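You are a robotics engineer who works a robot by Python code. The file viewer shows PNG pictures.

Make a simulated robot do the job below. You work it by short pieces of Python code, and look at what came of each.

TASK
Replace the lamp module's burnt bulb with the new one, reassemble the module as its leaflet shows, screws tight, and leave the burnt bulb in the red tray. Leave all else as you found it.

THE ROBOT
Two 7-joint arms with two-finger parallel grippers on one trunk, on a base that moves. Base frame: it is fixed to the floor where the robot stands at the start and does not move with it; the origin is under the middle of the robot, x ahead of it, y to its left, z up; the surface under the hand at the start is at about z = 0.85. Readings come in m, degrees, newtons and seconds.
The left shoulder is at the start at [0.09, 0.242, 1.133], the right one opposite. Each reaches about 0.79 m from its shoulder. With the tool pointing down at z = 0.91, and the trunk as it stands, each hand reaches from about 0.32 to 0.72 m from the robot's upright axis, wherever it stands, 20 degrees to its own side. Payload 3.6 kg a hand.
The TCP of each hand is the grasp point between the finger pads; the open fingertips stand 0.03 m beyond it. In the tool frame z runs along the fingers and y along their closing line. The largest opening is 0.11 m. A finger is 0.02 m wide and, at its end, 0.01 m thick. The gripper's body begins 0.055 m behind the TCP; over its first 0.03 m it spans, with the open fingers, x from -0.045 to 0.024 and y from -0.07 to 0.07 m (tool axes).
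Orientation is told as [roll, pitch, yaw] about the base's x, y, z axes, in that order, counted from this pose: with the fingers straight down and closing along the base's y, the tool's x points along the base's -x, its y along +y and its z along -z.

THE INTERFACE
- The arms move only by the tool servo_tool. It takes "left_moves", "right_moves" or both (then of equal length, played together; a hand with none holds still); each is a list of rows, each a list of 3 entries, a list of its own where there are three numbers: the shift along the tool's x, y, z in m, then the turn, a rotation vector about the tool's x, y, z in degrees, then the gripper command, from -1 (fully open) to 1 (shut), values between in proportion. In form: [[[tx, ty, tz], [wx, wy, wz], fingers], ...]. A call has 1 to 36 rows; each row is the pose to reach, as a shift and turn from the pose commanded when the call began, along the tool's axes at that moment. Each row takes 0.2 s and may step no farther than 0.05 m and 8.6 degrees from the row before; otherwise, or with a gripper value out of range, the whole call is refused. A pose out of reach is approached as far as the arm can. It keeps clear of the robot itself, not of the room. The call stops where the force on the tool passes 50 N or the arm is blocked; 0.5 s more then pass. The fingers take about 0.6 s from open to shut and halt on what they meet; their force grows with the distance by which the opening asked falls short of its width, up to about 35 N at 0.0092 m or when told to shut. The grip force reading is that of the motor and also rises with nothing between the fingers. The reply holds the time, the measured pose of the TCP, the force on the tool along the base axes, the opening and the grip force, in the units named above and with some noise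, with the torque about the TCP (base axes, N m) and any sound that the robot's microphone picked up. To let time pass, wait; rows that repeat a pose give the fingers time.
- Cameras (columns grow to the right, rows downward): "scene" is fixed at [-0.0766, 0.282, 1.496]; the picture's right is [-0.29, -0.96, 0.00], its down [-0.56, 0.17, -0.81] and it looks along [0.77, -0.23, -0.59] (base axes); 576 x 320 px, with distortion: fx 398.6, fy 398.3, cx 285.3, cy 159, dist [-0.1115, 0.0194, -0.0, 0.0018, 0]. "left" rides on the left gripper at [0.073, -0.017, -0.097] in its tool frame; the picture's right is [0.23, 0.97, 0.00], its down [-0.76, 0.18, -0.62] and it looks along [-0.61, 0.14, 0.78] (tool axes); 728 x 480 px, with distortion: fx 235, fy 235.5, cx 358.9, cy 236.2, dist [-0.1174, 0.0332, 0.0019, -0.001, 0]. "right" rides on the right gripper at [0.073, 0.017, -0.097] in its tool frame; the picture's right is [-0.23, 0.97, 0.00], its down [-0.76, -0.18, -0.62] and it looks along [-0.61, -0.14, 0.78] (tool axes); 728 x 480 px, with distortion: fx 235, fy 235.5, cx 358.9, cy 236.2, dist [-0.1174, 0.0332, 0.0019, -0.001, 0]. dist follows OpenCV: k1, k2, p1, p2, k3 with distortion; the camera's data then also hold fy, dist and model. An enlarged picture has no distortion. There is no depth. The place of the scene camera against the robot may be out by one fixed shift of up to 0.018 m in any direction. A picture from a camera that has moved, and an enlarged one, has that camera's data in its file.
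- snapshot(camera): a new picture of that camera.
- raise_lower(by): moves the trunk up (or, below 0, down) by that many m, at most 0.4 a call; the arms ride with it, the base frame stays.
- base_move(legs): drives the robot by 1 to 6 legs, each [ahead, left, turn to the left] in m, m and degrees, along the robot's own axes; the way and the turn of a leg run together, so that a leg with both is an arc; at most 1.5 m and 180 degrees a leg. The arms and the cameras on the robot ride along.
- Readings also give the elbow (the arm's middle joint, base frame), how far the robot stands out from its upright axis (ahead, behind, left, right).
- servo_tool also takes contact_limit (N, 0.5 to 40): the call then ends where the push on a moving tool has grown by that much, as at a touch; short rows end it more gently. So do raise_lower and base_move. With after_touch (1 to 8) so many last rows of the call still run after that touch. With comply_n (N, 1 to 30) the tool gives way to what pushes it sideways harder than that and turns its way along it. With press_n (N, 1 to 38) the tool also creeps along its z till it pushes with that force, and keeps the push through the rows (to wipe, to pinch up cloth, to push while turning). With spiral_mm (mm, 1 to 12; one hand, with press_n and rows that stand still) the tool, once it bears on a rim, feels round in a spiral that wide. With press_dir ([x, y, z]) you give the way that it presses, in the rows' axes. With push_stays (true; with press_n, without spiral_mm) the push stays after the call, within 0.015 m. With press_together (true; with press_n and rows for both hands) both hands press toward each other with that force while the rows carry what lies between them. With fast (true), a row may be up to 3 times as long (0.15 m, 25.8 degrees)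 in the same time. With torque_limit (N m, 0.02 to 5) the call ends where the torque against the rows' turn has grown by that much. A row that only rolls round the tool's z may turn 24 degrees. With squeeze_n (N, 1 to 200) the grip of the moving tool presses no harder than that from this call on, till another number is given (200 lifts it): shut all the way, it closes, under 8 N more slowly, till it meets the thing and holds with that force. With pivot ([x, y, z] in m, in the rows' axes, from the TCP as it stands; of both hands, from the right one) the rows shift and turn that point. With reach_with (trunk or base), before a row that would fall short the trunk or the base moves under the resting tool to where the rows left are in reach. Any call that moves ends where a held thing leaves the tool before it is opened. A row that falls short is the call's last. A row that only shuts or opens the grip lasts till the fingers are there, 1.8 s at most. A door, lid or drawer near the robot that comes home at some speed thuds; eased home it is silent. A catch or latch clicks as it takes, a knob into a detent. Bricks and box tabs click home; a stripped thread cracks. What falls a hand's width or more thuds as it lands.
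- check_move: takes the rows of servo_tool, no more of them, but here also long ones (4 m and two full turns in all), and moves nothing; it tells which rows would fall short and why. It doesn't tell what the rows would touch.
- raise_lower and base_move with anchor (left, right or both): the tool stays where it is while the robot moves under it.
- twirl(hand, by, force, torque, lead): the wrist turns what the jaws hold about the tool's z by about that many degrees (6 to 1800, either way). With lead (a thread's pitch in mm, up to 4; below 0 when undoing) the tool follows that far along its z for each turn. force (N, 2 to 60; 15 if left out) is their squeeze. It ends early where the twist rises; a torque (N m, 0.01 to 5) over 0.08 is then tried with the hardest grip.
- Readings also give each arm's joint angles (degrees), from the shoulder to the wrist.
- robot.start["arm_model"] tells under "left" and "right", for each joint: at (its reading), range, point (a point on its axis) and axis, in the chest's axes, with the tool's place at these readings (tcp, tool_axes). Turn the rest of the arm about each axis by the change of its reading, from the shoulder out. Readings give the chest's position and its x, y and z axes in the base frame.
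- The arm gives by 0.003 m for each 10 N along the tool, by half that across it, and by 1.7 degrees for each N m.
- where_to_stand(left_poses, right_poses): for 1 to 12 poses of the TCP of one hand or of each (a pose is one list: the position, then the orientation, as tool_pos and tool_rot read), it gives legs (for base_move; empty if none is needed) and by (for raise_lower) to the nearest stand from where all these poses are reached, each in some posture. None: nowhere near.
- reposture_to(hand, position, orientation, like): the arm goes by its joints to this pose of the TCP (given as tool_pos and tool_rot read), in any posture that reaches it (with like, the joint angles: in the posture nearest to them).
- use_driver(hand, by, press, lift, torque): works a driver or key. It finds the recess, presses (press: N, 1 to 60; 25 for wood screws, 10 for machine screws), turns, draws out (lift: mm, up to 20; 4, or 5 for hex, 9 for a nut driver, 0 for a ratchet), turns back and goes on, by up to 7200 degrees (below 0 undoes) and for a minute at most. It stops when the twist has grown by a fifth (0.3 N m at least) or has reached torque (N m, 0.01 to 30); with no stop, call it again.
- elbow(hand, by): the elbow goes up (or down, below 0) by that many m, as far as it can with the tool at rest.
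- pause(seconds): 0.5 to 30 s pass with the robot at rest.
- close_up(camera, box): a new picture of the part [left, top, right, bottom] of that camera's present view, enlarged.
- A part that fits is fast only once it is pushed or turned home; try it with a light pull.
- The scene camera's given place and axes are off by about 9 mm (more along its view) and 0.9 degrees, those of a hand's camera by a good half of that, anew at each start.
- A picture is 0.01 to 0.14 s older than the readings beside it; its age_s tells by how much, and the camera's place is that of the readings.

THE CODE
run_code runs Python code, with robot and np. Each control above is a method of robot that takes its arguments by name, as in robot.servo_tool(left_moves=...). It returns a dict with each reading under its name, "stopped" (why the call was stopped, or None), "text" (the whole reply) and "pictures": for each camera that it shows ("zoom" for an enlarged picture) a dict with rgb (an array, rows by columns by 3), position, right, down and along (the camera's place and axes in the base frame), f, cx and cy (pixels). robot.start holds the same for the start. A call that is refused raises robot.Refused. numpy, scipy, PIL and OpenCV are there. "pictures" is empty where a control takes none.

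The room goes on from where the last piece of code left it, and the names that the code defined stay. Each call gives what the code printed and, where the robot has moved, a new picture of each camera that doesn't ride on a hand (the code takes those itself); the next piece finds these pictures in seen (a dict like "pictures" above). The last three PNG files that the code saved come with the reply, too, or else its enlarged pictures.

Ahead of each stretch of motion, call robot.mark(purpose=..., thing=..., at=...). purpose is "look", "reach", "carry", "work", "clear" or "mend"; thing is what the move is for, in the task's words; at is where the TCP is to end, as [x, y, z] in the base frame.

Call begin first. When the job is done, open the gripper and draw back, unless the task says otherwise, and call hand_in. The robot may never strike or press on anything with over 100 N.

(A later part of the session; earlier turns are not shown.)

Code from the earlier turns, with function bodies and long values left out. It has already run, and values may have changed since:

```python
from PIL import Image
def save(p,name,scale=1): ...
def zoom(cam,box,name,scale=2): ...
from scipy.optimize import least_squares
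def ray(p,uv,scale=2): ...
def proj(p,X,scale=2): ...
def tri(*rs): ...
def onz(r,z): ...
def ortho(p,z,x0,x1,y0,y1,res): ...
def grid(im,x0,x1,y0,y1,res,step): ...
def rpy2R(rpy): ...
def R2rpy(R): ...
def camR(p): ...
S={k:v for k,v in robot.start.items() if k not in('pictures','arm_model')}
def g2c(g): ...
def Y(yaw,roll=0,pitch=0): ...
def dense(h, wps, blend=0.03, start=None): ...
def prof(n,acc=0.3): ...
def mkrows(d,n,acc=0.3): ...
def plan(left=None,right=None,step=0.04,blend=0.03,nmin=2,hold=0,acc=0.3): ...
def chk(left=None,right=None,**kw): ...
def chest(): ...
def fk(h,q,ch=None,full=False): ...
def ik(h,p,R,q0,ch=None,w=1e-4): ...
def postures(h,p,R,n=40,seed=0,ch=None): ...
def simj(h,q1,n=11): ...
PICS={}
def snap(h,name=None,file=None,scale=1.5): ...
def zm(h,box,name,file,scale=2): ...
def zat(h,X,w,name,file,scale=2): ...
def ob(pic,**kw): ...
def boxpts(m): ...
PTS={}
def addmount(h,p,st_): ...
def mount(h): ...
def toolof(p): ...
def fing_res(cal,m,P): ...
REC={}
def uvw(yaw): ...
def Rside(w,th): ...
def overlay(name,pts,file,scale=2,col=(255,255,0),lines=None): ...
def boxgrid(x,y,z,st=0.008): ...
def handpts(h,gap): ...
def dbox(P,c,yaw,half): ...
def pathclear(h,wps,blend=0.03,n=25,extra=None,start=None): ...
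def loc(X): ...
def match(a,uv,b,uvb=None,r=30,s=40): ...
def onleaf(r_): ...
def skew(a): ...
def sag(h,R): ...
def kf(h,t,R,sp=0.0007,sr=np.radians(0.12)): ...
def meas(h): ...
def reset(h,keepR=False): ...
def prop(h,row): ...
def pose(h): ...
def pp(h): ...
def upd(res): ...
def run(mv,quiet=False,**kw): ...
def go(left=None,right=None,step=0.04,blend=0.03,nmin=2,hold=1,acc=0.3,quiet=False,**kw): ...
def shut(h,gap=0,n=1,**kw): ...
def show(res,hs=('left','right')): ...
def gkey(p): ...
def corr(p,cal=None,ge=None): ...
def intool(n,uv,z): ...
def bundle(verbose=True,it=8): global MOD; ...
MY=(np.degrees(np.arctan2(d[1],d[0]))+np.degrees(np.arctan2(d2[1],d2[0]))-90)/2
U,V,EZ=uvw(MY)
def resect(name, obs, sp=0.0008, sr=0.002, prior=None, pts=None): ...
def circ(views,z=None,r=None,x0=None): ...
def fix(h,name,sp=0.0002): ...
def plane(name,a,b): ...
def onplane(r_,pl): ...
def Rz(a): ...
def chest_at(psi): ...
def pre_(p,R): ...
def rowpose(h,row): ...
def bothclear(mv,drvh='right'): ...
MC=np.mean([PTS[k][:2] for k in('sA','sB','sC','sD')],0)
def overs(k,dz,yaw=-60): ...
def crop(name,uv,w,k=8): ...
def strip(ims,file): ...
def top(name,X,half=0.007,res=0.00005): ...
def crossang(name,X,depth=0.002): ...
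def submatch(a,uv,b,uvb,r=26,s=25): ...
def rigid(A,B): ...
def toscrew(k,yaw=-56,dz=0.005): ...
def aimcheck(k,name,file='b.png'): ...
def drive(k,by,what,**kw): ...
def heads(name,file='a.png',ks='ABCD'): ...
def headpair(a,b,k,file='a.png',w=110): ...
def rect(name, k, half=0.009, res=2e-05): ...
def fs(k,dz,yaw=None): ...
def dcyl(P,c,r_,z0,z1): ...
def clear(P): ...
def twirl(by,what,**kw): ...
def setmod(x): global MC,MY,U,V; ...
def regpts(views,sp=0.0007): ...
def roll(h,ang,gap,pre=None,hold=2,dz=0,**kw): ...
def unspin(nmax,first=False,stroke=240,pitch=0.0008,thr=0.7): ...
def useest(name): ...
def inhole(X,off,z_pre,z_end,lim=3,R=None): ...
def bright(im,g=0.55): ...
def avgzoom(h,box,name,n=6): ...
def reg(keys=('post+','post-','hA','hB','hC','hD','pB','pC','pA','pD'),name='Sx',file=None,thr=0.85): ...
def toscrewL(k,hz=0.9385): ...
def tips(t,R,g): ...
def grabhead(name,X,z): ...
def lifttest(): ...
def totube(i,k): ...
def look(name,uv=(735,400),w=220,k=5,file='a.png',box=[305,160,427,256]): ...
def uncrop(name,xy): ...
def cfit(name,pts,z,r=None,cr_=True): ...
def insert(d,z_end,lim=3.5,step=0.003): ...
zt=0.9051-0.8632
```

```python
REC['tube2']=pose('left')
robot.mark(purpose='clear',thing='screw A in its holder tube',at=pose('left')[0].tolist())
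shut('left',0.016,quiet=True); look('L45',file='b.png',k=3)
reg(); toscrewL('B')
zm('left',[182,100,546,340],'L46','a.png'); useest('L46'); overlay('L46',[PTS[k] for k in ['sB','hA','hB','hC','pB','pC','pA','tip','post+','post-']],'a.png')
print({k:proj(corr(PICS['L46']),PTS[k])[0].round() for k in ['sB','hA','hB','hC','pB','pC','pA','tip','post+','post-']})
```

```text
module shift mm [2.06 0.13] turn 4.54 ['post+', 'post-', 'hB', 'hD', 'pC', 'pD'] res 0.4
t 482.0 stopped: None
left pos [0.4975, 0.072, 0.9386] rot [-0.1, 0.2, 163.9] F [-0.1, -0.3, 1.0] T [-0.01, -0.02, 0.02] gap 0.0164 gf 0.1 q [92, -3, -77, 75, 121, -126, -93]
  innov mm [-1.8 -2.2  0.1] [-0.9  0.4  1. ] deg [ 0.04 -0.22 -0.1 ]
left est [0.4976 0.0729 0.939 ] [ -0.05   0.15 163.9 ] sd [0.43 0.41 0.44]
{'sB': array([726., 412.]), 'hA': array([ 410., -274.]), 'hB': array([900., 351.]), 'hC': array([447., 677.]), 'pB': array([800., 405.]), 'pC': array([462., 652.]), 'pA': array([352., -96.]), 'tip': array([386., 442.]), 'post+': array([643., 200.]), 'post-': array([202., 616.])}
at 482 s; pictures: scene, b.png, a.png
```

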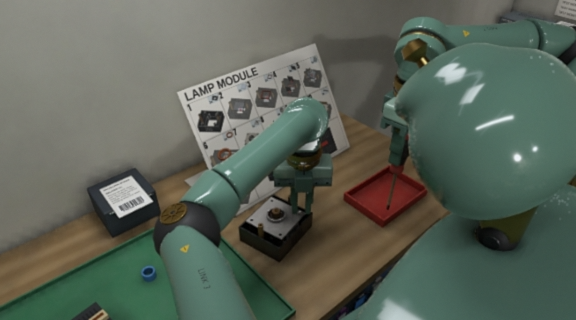

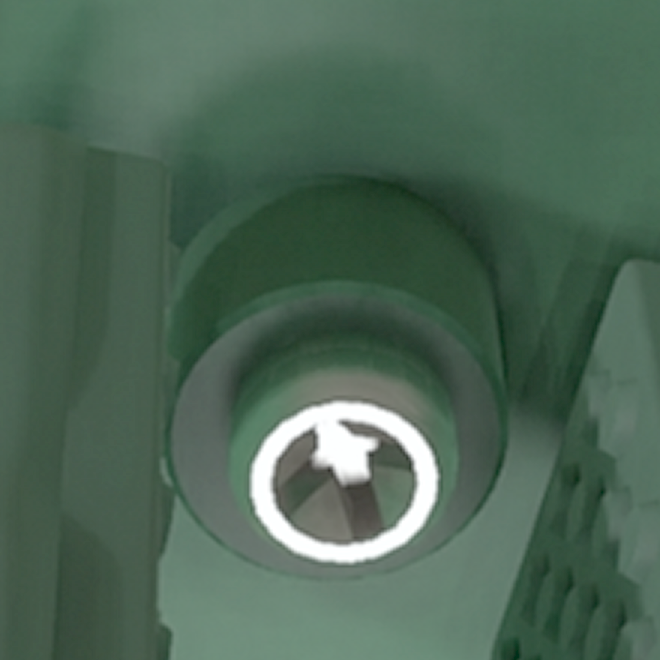

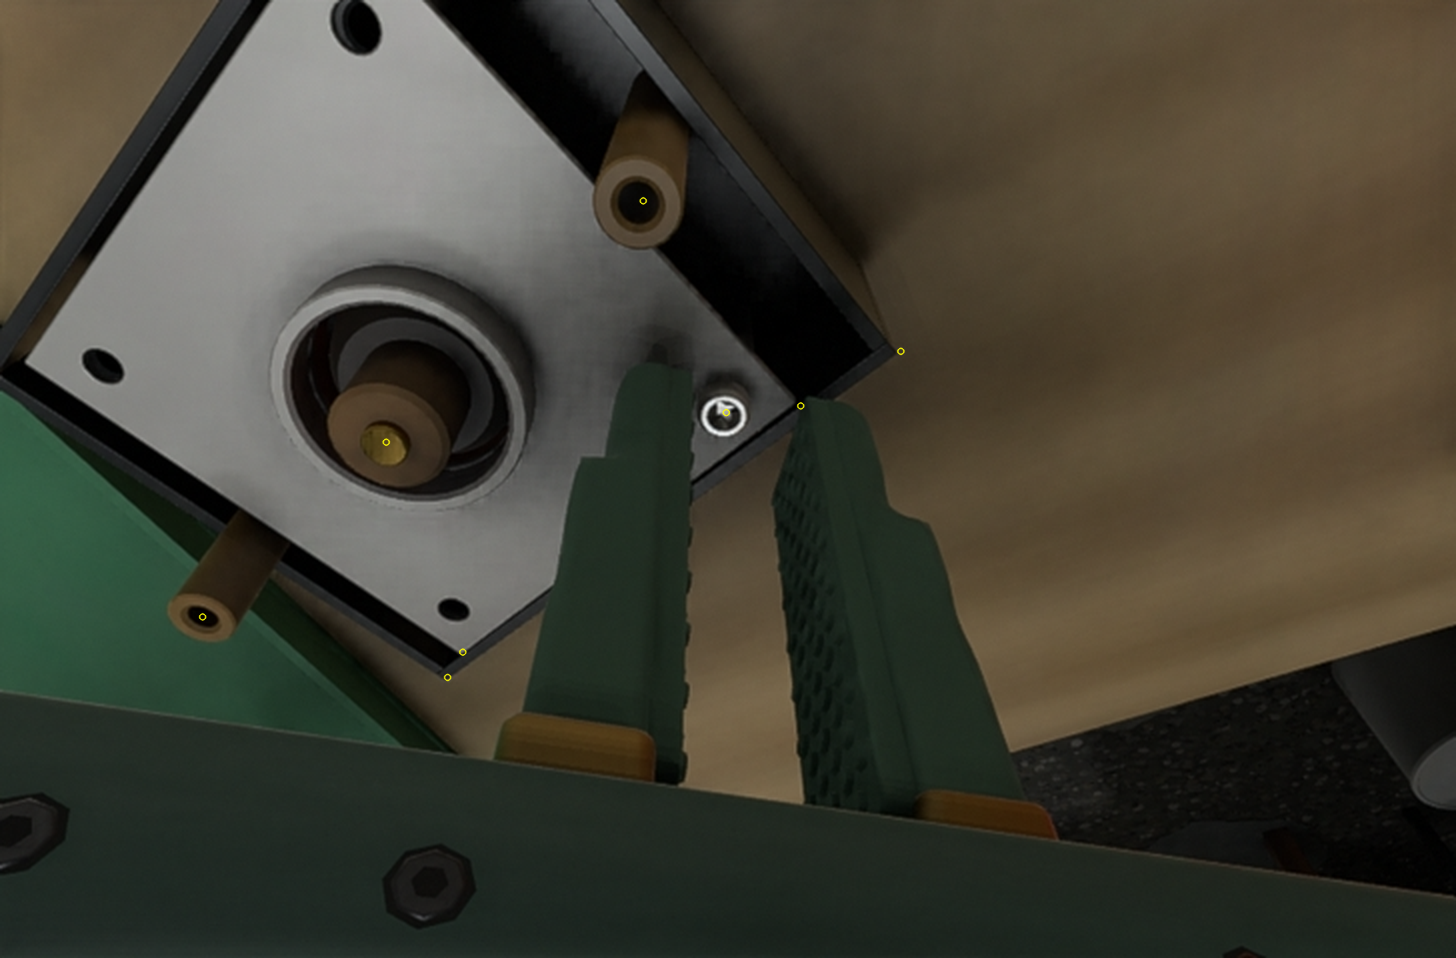

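```python
c=resect('L46',{'hB':(897,351),'hC':(446,679),'post+':(638,202),'post-':(201,616)},prior=pose('left'))
X=onz(ray(c,(724,415)),0.9039); print(X,PTS['sB'])
robot.mark(purpose='reach',thing='screw B, with the fingers',at=[*X[:2],0.9303])
grabhead('L46',X,0.9303)
robot.mark(purpose='work',thing='screw B, spin it out',at=[*X[:2],0.9325])
unspin(5,first=True,stroke=265,thr=-9)
ok=lifttest(); print(ok); pp('left'); reg(keys=('post+','post-','hA','hB','hC','hD')); look('L47',k=3)
```

```text
L46 err mm [ 0.7 -0.8 -0.4] deg [ 0.03  0.01 -0.08] res 1.0 tcp [0.4978 0.0724 0.9392] [ -0.06   0.18 163.86]
[0.4991 0.074  0.9039] [0.4993 0.0742 0.9034]
left est [0.4977 0.0724 0.9392] [ -0.05   0.16 163.89] sd [0.19 0.19 0.19]
[-0.2, -1.1, 0.8]
roll -265 t 486.6 z 0.9301 pos [0.5004, 0.0747, 0.9316] yaw 69.1 F [0.82, -1.25, 2.03] T [-0.04, -0.04, 0.02] gap 0.0081 gf 26.1 q7 145.9 []
roll -265 t 493.9 z 0.9307 pos [0.4996, 0.0746, 0.9305] yaw 69.2 F [1.25, -0.12, 2.08] T [0.02, 0.0, 0.02] gap 0.0084 gf 14.6 q7 147.5 []
roll -265 t 501.5 z 0.9313 pos [0.5001, 0.0748, 0.9313] yaw 69.2 F [-1.2, 0.21, 2.17] T [-0.02, 0.05, 0.0] gap 0.0083 gf 16.9 q7 147.5 []
roll -265 t 508.9 z 0.9319 pos [0.4996, 0.0747, 0.9318] yaw 69.2 F [-0.33, -0.5, 0.19] T [0.01, 0.0, -0.01] gap 0.0082 gf 14.5 q7 147.5 []
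roll -265 t 516.4 z 0.9325 pos [0.5002, 0.0748, 0.9306] yaw 69.2 F [0.36, -0.57, 1.72] T [0.0, -0.01, 0.0] gap 0.008 gf 26.2 q7 147.6 []
lift test 1.72 [-0.23, -0.42, -0.22] 0.008
True
left est [0.4993 0.0741 0.9343] [ 0.06 -0.06 69.03] sd [0.18 0.18 0.18]
reg failed ['post-', 'hB']
at 518 s; pictures: scene, a.png
```

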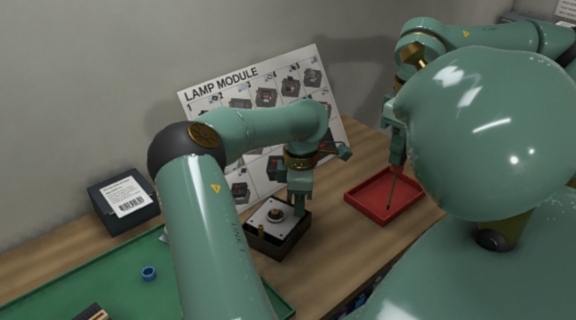

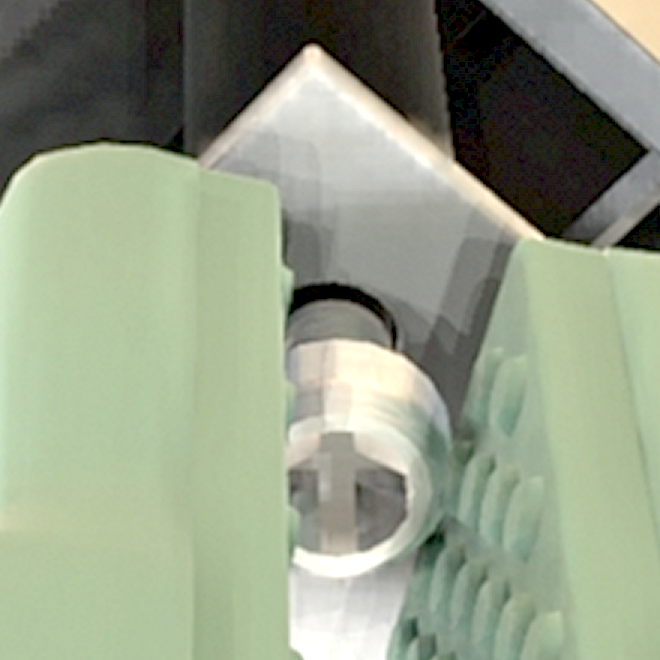

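```python
totube(3,'B'); print(S['left_finger_gap']); look('L48',file='a.png'); pp('left'); reg(keys=('post+','post-','hA','hB','hC','hD'),file='b.png')
```

```text
t 524.8 stopped: None
left pos [0.1606, 0.5695, 0.904] rot [-0.1, -0.3, -67.0] F [0.2, -0.7, 0.4] T [-0.02, 0.0, 0.0] gap 0.008 gf 26.2 q [126, 109, -113, 122, 122, -116, -31]
  innov mm [ 1.2 -0.4 -1. ] [-1.5 -0.8  0. ] deg [-0.32 -0.03 -0.  ]
left est [0.1594 0.5696 0.9044] [ -0.11  -0.17 -67.03] sd [0.38 0.36 0.4 ]
0.008
left est [0.1594 0.5696 0.9044] [ -0.11  -0.17 -67.03] sd [0.38 0.36 0.4 ]
module shift mm [1.09 1.45] turn 6.38 ['post+', 'post-', 'hB', 'hD'] res 0.19
at 525 s; pictures: scene, a.png, b.png
```

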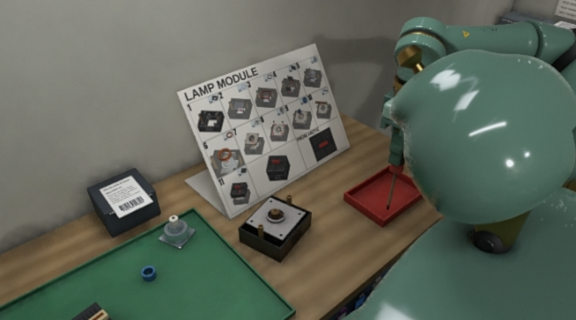

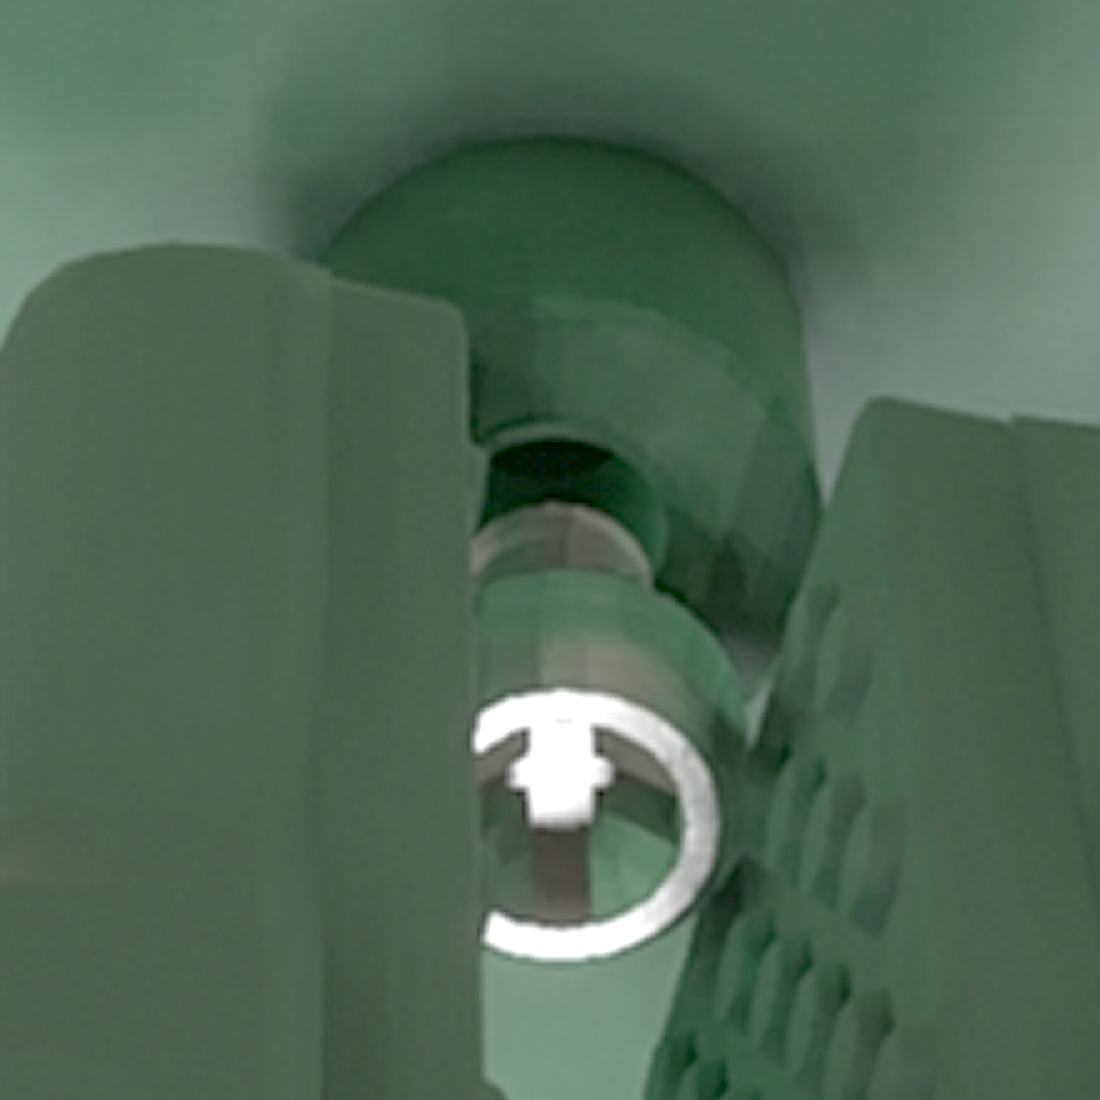

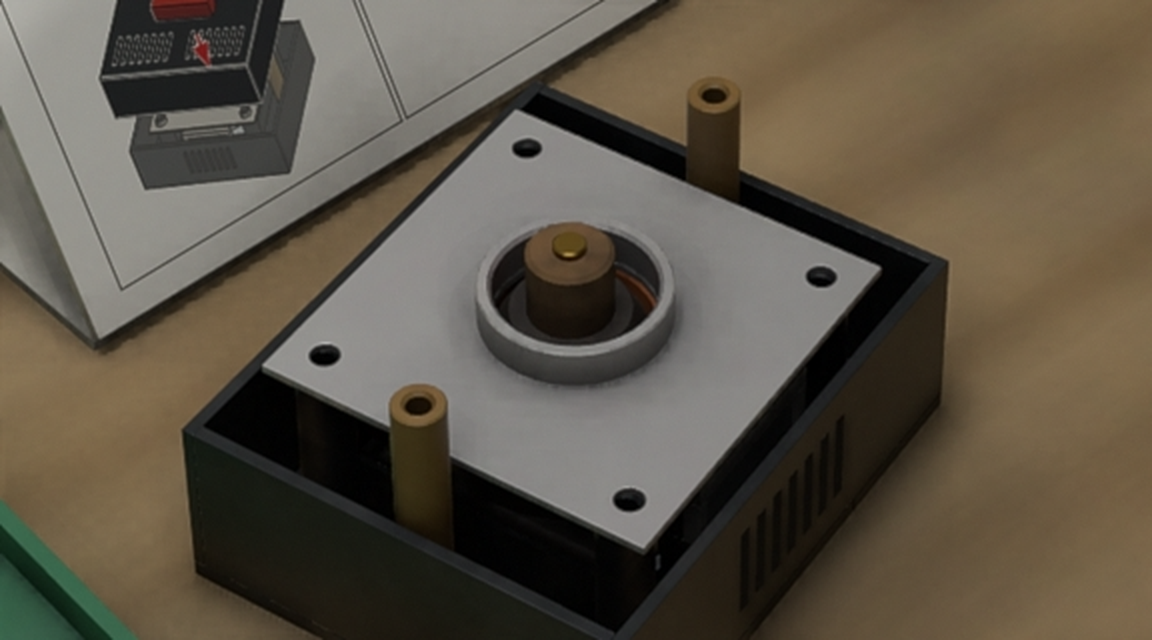

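```python
zt=0.9044-0.8632
a=cfit('L48',[(535,296),(620,300),(700,330),(770,390),(815,470)],zt,6.95)
b=cfit('L48',[(485,448),(520,438),(560,436),(610,447),(648,478),(667,520),(660,565)],zt,2.75)
h=cfit('L48',[(478,715),(560,688),(640,705),(700,760),(721,825),(700,895),(640,942),(560,961),(487,943)],0.0262)
e=cfit('L48',[(473,545),(505,514),(555,502),(600,513),(637,545),(653,580)],0.0376,2.36)
d=0.5*(a+b)-0.5*(h+e); print(d)
res=insert(d,0.8935); pp('left')
```

```text
c [-1.73  0.44] r 6.95 res 0.03
c [-1.35  0.47] r 2.75 res 0.22
c [-0.98  0.18] r 3.71 res 0.07
c [-0.99  0.26] r 2.36 res 0.09
[-0.5511  0.2306]
t 526.3 stopped: None
left pos [0.1596, 0.5692, 0.8945] rot [0.0, -0.3, -67.0] F [0.4, 0.2, 1.9] T [0.0, 0.0, 0.03] gap 0.008 gf 26.3 q [126, 109, -115, 122, 120, -113, -32]
  innov mm [-0.3 -0.   0.4] [ 0.   2.4 -0.1] deg [-0.08 -0.15  0.03]
left est [0.1598 0.5696 0.8936] [ -0.08  -0.21 -67.01] sd [0.31 0.3  0.31]
left est [0.1598 0.5696 0.8936] [ -0.08  -0.21 -67.01] sd [0.31 0.3  0.31]
at 526 s; pictures: scene
```

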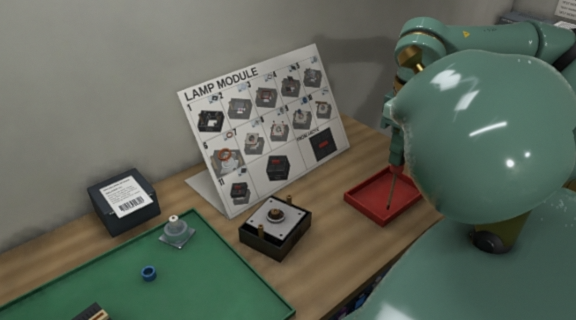

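```python
REC['tube3']=pose('left')
c=corr(PICS['Sx'])
H=np.array([onz(ray(c,uv),0.8992)[:2] for uv in [(527,148),(821,276),(629,499),(324,355)]])
print(H, H.mean(0), MC, MY)
Hm=np.array([PTS['s'+k][:2] for k in 'ABCD']); print(((H-Hm)*1000).round(2))
Rm,t_,th=rigid(Hm-MC,H-MC); print(t_*1000,np.degrees(th))
col=np.array([onz(ray(c,uv),0.908)[:2] for uv in [(477,290),(676,290),(576,357),(510,338),(645,337),(500,247),(655,249)]]); 
s=least_squares(lambda x:np.linalg.norm(col-x[:2],axis=1)-x[2],[*MC,0.02]); print(s.x,s.fun*1000)
print('tip',onz(ray(c,(569,243)),0.9192))
```

```text
[[0.5557 0.1212]
 [0.5009 0.0746]
 [0.4542 0.1296]
 [0.509  0.1763]] [0.5049 0.1254] [0.5048 0.1259] -50.494690119786455
[[ 0.37  0.01]
 [ 1.01 -0.73]
 [-0.11 -1.16]
 [-0.63 -0.13]]
[ 0.1596 -0.5023] 0.8137705429351018
[0.5037 0.1254 0.0195] [ 0.3611  0.3726 -0.0585 -0.3121  0.04   -0.0502 -0.3529]
tip [0.505  0.1265 0.9192]
at 526 s; pictures: none, as the robot has not moved
```

```python
robot.mark(purpose='clear',thing='screw B in its holder tube',at=pose('left')[0].tolist())
shut('left',0.016,quiet=True); look('L49',file='b.png',k=3)
t,R=pose('left'); X=np.array([0.5048,0.1255]); yw=MY+0.8
robot.mark(purpose='reach',thing='metal plate, by its collar',at=[*X,0.931])
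go(left=[(t+[0,0,0.05],R),([*(0.5*(X+t[:2])+[0,-0.04]),0.985],Y(-58),0.056),([*X,0.972],Y(yw),0.056),([*X,0.946],Y(yw),0.056)],step=0.045,blend=0.025,acc=0.2)
zm('left',[182,100,546,340],'L50','a.png'); useest('L50'); overlay('L50',[PTS[k] for k in ['sA','sB','sC','sD','hA','hB','hC','hD','tip','post+','post-']],'a.png')
```

```text
t 531.1 stopped: None
left pos [0.5076, 0.1257, 0.9442] rot [0.0, 0.2, -49.9] F [1.0, -0.9, 1.2] T [0.0, -0.01, 0.0] gap 0.0556 gf 0.0 q [112, 4, -103, 77, 132, -97, 34]
  innov mm [ 2.6  0.3 -2.2] [ 0.7  0.2 -0.3] deg [ 0.15  0.13 -0.21]
left est [0.5063 0.1259 0.9446] [ -0.02   0.15 -49.8 ] sd [0.4  0.38 0.42]
at 531 s; pictures: scene, b.png, a.png
```

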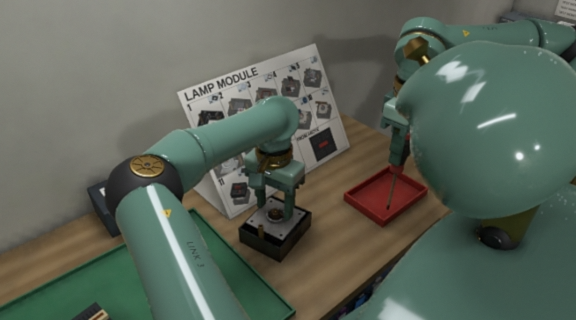

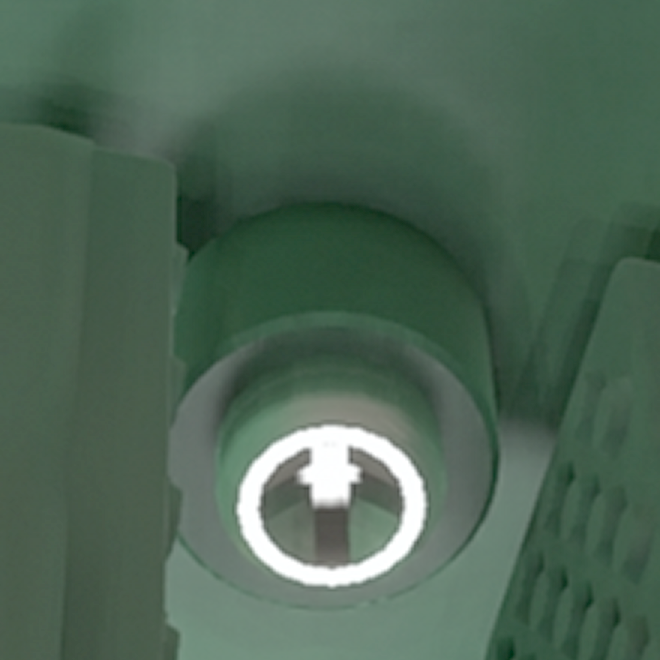

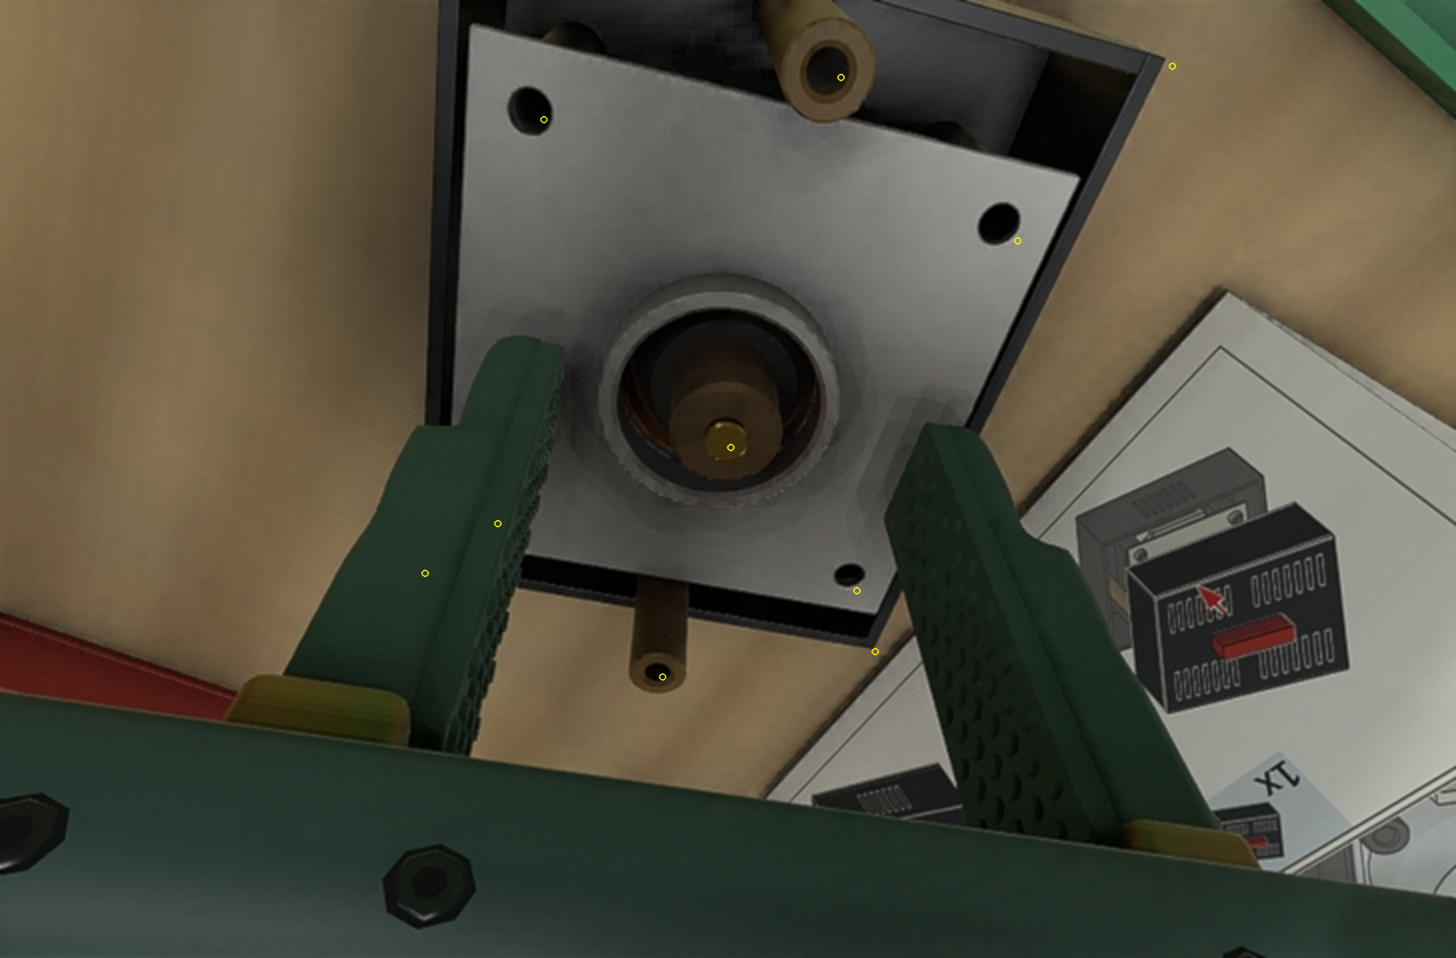

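```python
c=resect('L50',{'hD':(1166,59),'hA':(870,648),'post+':(658,672),'post-':(828,71)},prior=pose('left'),sp=0.0012)
fix('left','L50')
H=np.array([onz(ray(c,uv),0.8992)[:2] for uv in [(849,575),(530,110),(999,223)]]); print(H,0.5*(H[0]+H[1]),np.degrees(np.arctan2(*(H[0]-H[2])[::-1])),np.degrees(np.arctan2(*(H[2]-H[1])[::-1]))-90)
X=0.5*(H[0]+H[1])
go(left=[([*X,0.9312],Y(yw),0.05)],step=0.008,hold=0,quiet=True,nmin=3)
res=shut('left',0.02,squeeze_n=20); pp('left')
zm('left',[182,100,546,340],'L51','a.png'); useest('L51'); overlay('L51',[PTS[k] for k in ['hA','hB','hC','hD','tip','post+','post-']],'a.png')
```

```text
L50 err mm [0.6 0.6 0.2] deg [-0.04 -0.04 -0.02] res 1.3 tcp [0.5075 0.1264 0.9449] [ -0.03   0.11 -49.88]
left est [0.5072 0.1265 0.9446] [ -0.02   0.14 -49.82] sd [0.19 0.19 0.19]
[[0.5558 0.121 ]
 [0.4537 0.1295]
 [0.5088 0.1762]] [0.5047 0.1253] -49.59456173547348 -49.69412111723055
t 533.0 stopped: None
left pos [0.5041, 0.1252, 0.9308] rot [-0.1, 0.1, -49.4] F [0.1, -0.09, -0.05] T [0.0, 0.02, 0.03] gap 0.0392 gf 20.3 q [111, 4, -104, 78, 130, -95, 34]
left est [0.5046 0.1251 0.9311] [  0.02  -0.01 -49.53] sd [0.2 0.2 0.2]
left est [0.5046 0.1251 0.9311] [  0.02  -0.01 -49.53] sd [0.2 0.2 0.2]
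at 533 s; pictures: scene, a.png
```

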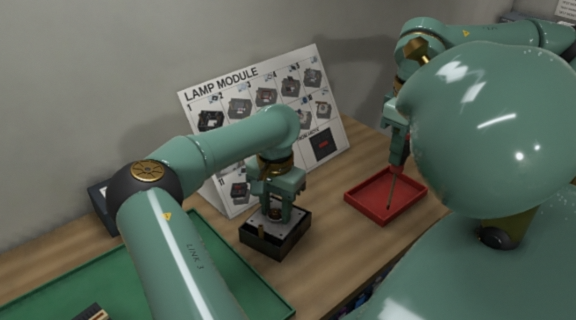

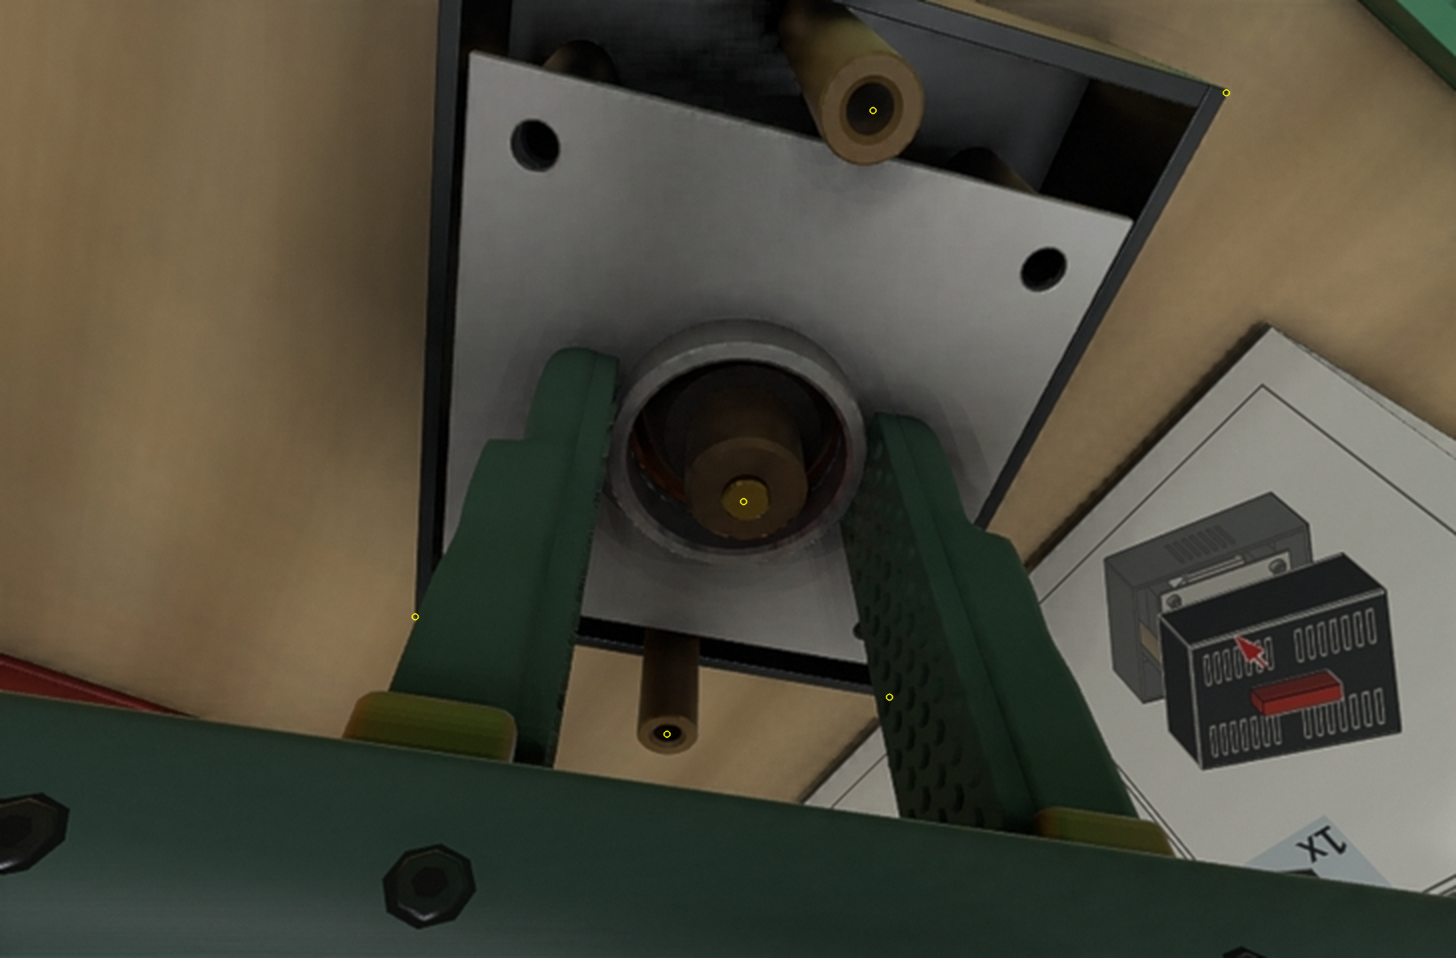

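```python
REC['plate_in']=pose('left'); REC['plate_mod']=(MC.copy(),MY)
t,R=pose('left'); P=np.array([0.385,0.28])
robot.mark(purpose='carry',thing='metal plate, to the mat',at=[*P,0.887])
res=go(left=[(t+[0,0,0.03],R)],step=0.005,hold=0,contact_limit=4,acc=0.1)
if not res['stopped']:
    zm('left',[182,100,546,340],'L52','b.png'); useest('L52')
    go(left=[(t+[0,0,0.052],R),([*P,0.975],R),([*P,0.897],R)],step=0.04,blend=0.025,acc=0.25,hold=0)
    res=go(left=[([*P,0.885],R)],step=0.003,contact_limit=3.5,acc=0.1)
    zm('left',[182,100,546,340],'L53','a.png'); useest('L53')
    reg(keys=('post+','post-','hA','hB','hC','hD'),file='c.png')
```

```text
t 534.8 stopped: None
left pos [0.5038, 0.1245, 0.9609] rot [0.0, 0.1, -49.4] F [0.3, 0.2, -0.2] T [0.01, 0.02, -0.02] gap 0.0392 gf 20.0 q [114, 4, -102, 78, 134, -98, 35]
  innov mm [-0.8 -0.6 -0.2] [-1.3 -0.8 -0.9] deg [0.07 0.09 0.13]
left est [0.5044 0.125  0.961 ] [ -0.01   0.02 -49.49] sd [0.22 0.22 0.21]
t 537.1 stopped: None
left pos [0.3855, 0.2804, 0.8962] rot [0.0, 0.2, -49.4] F [-0.9, 0.6, -0.5] T [-0.02, 0.0, 0.0] gap 0.0392 gf 20.1 q [109, 40, -107, 116, 117, -92, 36]
  innov mm [ 0.5  0.4 -0.8] [-1.2  0.6 -0.7] deg [0.14 0.15 0.13]
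left est [0.3848 0.2803 0.8966] [ -0.03   0.14 -49.39] sd [0.36 0.36 0.36]
t 538.4 stopped: None
left pos [0.3851, 0.2791, 0.8871] rot [0.2, -0.2, -49.7] F [-0.3, 0.5, 0.6] T [0.07, 0.02, 0.02] gap 0.0392 gf 20.0 q [108, 40, -107, 116, 115, -91, 36]
  innov mm [ 0.1 -0.9  2.1] [-0.5 -0.4  1.3] deg [-0.03 -0.26 -0.17]
left est [0.3849 0.2797 0.8857] [  0.04  -0.06 -49.59] sd [0.29 0.29 0.3 ]
module shift mm [1.13 1.5 ] turn 6.32 ['post+', 'hB', 'hD'] res 0.09
at 538 s; pictures: scene, b.png, a.png, c.png
```

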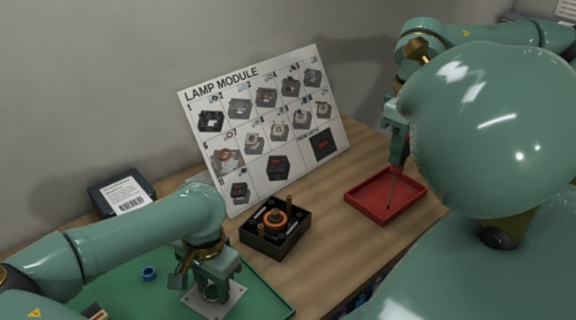

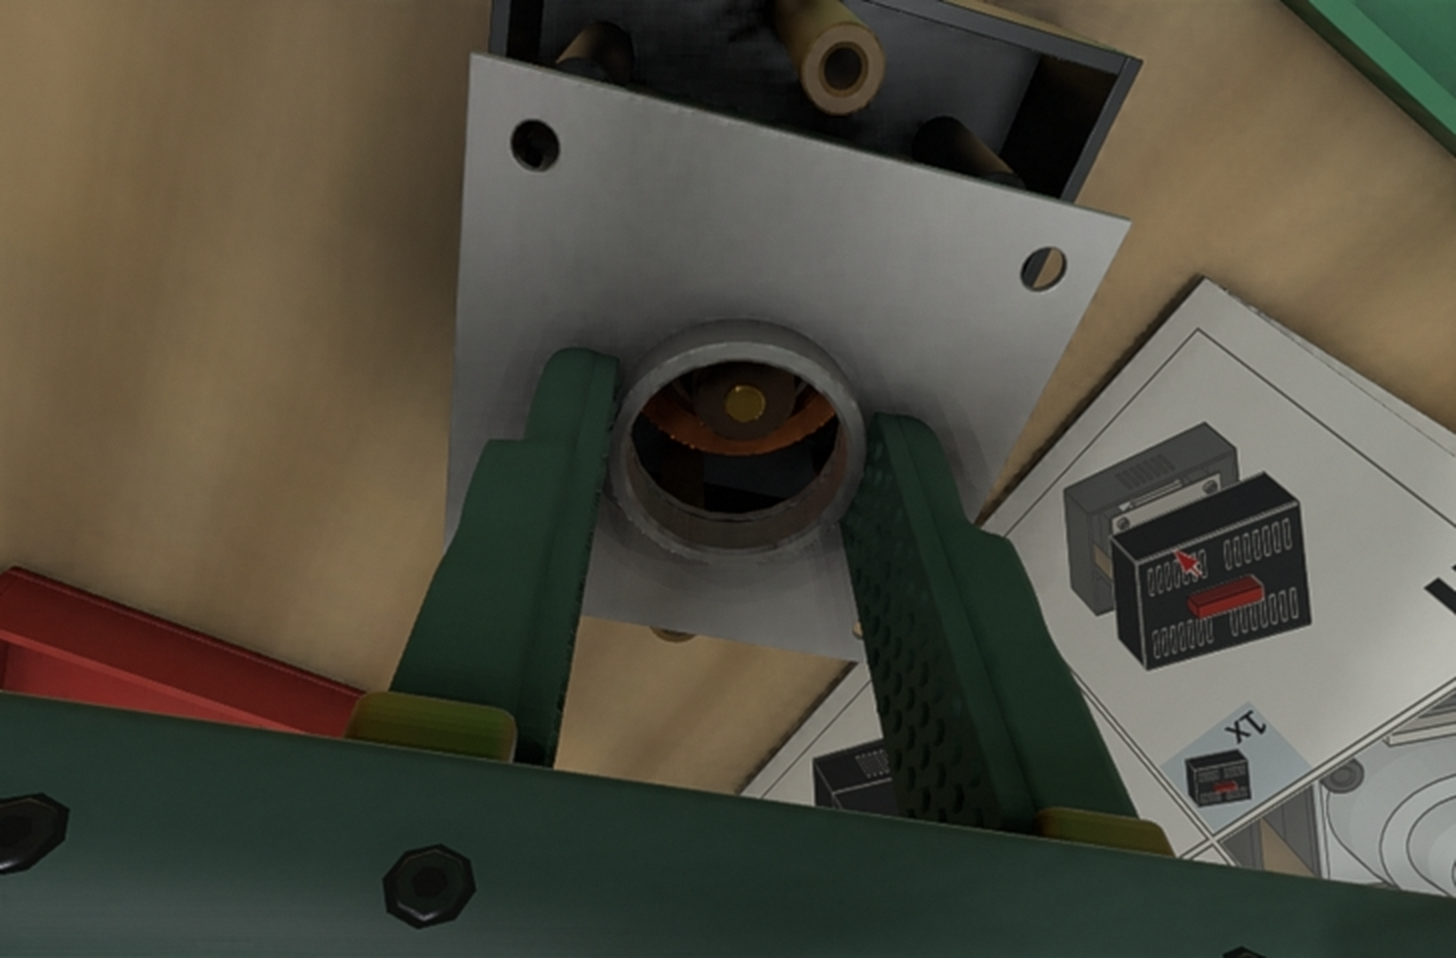

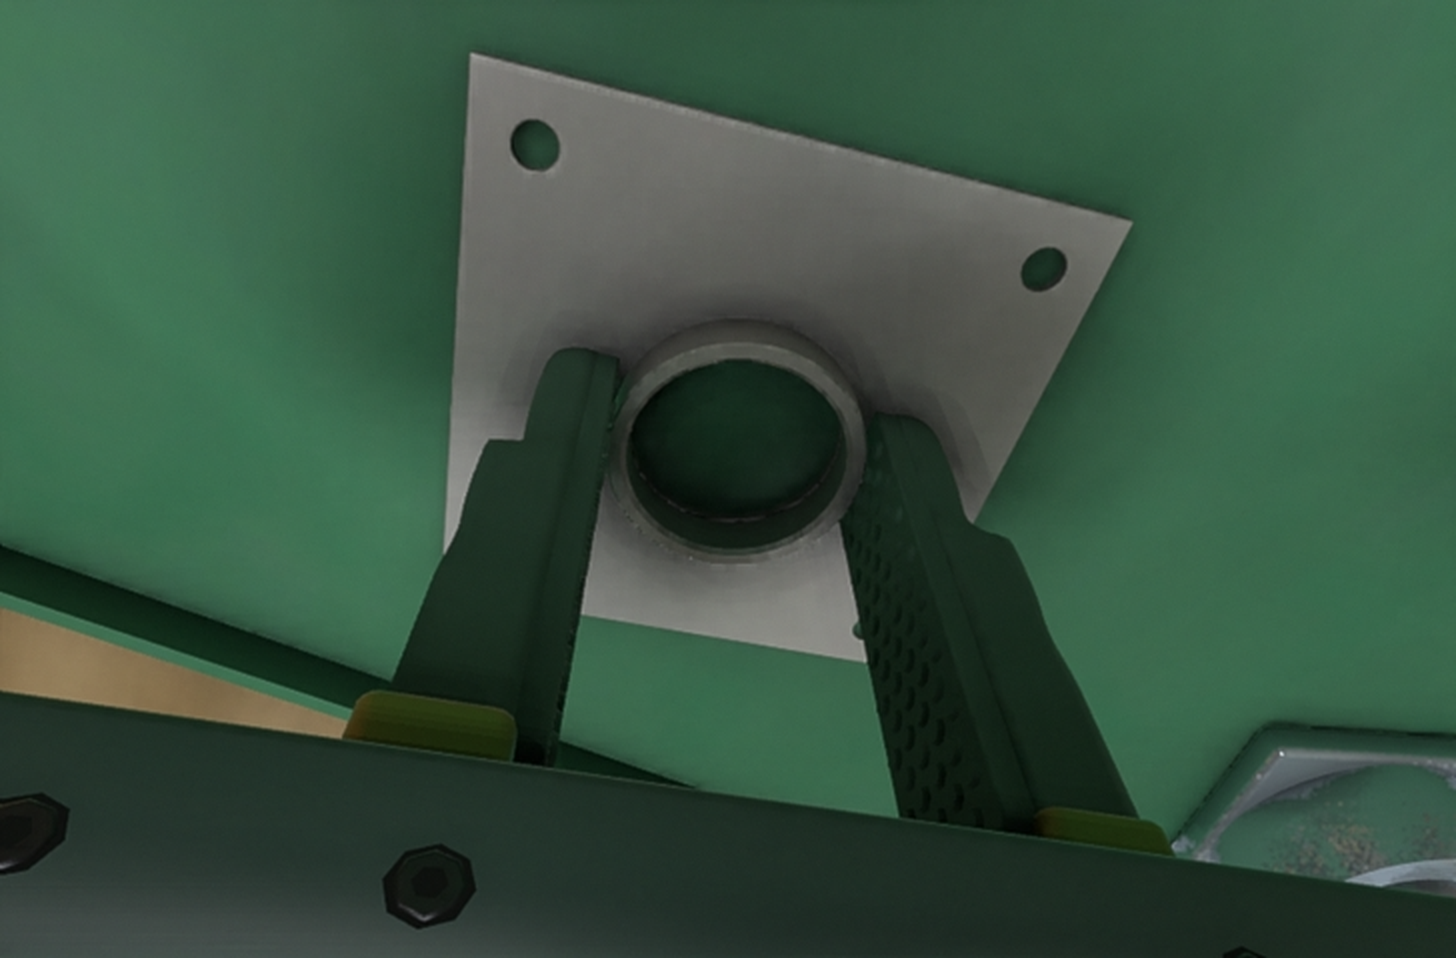

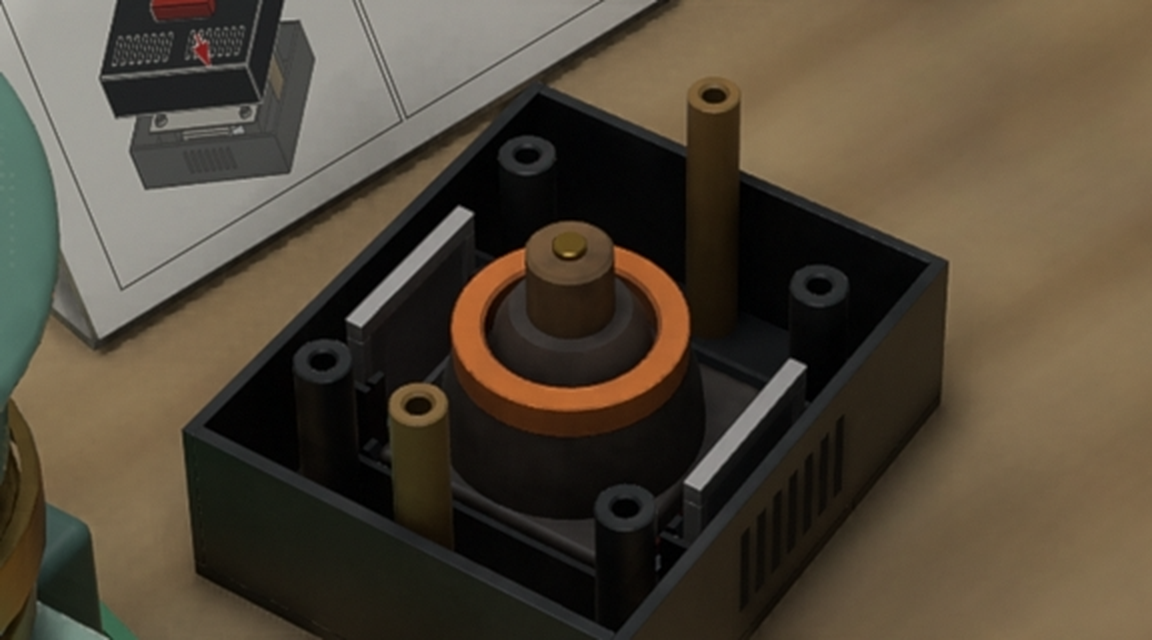

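```python
REC['plate_out']=pose('left')
c=corr(PICS['Sx']); PICS['Sopen']=PICS['Sx']
def uvz(X): return np.r_[(X[:2]-MC)@U[:2]*1000,(X[:2]-MC)@V[:2]*1000,X[2]].round(4)
def circfit(c,pts,cen=None,z=None):
    def f(x):
        Q=np.array([onz(ray(c,p),x[3])[:2] for p in pts]); r_=np.linalg.norm(Q-x[:2],axis=1)-x[2]
        if cen is not None: r_=np.r_[r_,(x[:2]-cen)*0.7]
        if z is not None: r_=np.r_[r_,(x[3]-z)*10]
        return r_*1000
    s=least_squares(f,[*(cen if cen is not None else onz(ray(c,np.mean(pts,0)),z)[:2]),0.02,z or 0.895],x_scale=0.001); print('c',s.x[:2].round(4),'r',round(s.x[2]*1000,2),'z',round(s.x[3],4),'res',np.abs(s.fun).max().round(2)); return s.x
for k,uv in zip('ABCD',[(527,155),(819,285),(625,507),(323,359)]):
    r=ray(c,uv); zs=np.linspace(0.885,0.905,201); e=[np.linalg.norm(onz(r,z)[:2]-PTS['s'+k][:2]) for z in zs]; print(k,zs[np.argmin(e)],round(min(e)*1000,2))
circfit(c,[(451,327),(470,374),(520,402),(571,409),(625,401),(672,372),(691,327),(672,281),(625,250),(520,252),(470,280)],cen=MC)
circfit(c,[(484,330),(500,362),(535,383),(571,388),(610,382),(645,360),(657,327),(643,294),(500,297)],cen=MC)
circfit(c,[(455,362),(475,402),(520,428),(571,436),(625,427),(670,398),(688,360)],cen=MC)
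for z in (0.890,0.893,0.896): print(z,[uvz(onz(ray(c,p),z)) for p in [(346,319),(361,325),(459,205),(474,212),(684,486),(700,492),(792,360),(807,366)]])
bright(Image.open('c.png')).save('a.png')
```

```text
A 0.8975 0.12
B 0.8978 0.06
C 0.8972 0.49
D 0.8974 0.07
c [0.5049 0.1263] r 23.99 z 0.897 res 0.47
c [0.5049 0.1262] r 17.24 z 0.8961 res 0.42
c [0.5049 0.1263] r 23.75 z 0.8895 res 0.2
0.89 [array([-18.4558,  43.526 ,   0.89  ]), array([-18.1611,  39.9413,   0.89  ]), array([21.8053, 43.9739,  0.89  ]), array([21.7922, 40.0944,  0.89  ]), array([-19.1157, -39.0996,   0.89  ]), array([-18.7257, -42.5617,   0.89  ]), array([ 21.6231, -38.6366,   0.89  ]), array([ 21.85  , -42.0506,   0.89  ])]
0.893 [array([-20.8333,  41.5886,   0.893 ]), array([-20.54  ,  38.0219,   0.893 ]), array([19.2252, 42.0342,  0.893 ]), array([19.2123, 38.1743,  0.893 ]), array([-21.4898, -40.6213,   0.893 ]), array([-21.1018, -44.066 ,   0.893 ]), array([ 19.044 , -40.1607,   0.893 ]), array([ 19.2697, -43.5576,   0.893 ])]
0.896 [array([-23.2108,  39.6512,   0.896 ]), array([-22.919 ,  36.1025,   0.896 ]), array([16.6452, 40.0946,  0.896 ]), array([16.6323, 36.2541,  0.896 ]), array([-23.864 , -42.1431,   0.896 ]), array([-23.4779, -45.5704,   0.896 ]), array([ 16.4649, -41.6848,   0.896 ]), array([ 16.6895, -45.0645,   0.896 ])]
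at 538 s; pictures: a.png
```

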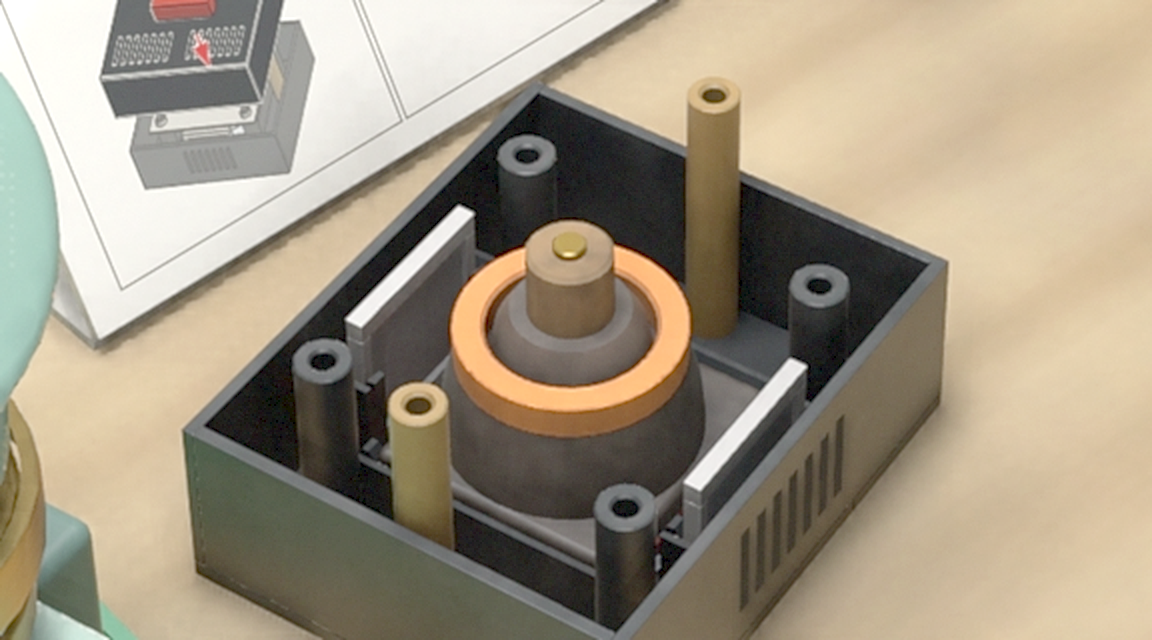

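```python
robot.mark(purpose='clear',thing='metal plate on the mat',at=pose('left')[0].tolist())
shut('left',0.0545,quiet=True)
t,R=pose('left'); X=np.array([0.5049,0.1262]); yw=MY
robot.mark(purpose='reach',thing='orange ring',at=[*X,0.921])
go(left=[([*t[:2],0.965],R),([*X,0.975],Y(yw)),([*X,0.934],Y(yw))],step=0.04,blend=0.025,acc=0.25)
zm('left',[182,100,546,340],'L54','a.png'); useest('L54'); overlay('L54',[PTS[k]-[0,0,0.0059] for k in ['sA','sB','sC','sD']]+[PTS[k] for k in ['hA','hB','hC','hD','tip','post+','post-']],'a.png')
```

```text
t 541.6 stopped: None
left pos [0.5031, 0.1246, 0.9354] rot [-0.1, 0.0, -50.7] F [-0.1, -0.6, 0.8] T [-0.01, 0.0, 0.01] gap 0.0541 gf 0.0 q [110, 5, -102, 79, 130, -96, 34]
  innov mm [-1.8 -1.6  1.4] [-2.1 -0.3  1.5] deg [-0.06  0.08 -0.15]
left est [0.5036 0.1254 0.935 ] [ -0.02   0.01 -50.66] sd [0.37 0.37 0.37]
at 542 s; pictures: scene, a.png
```

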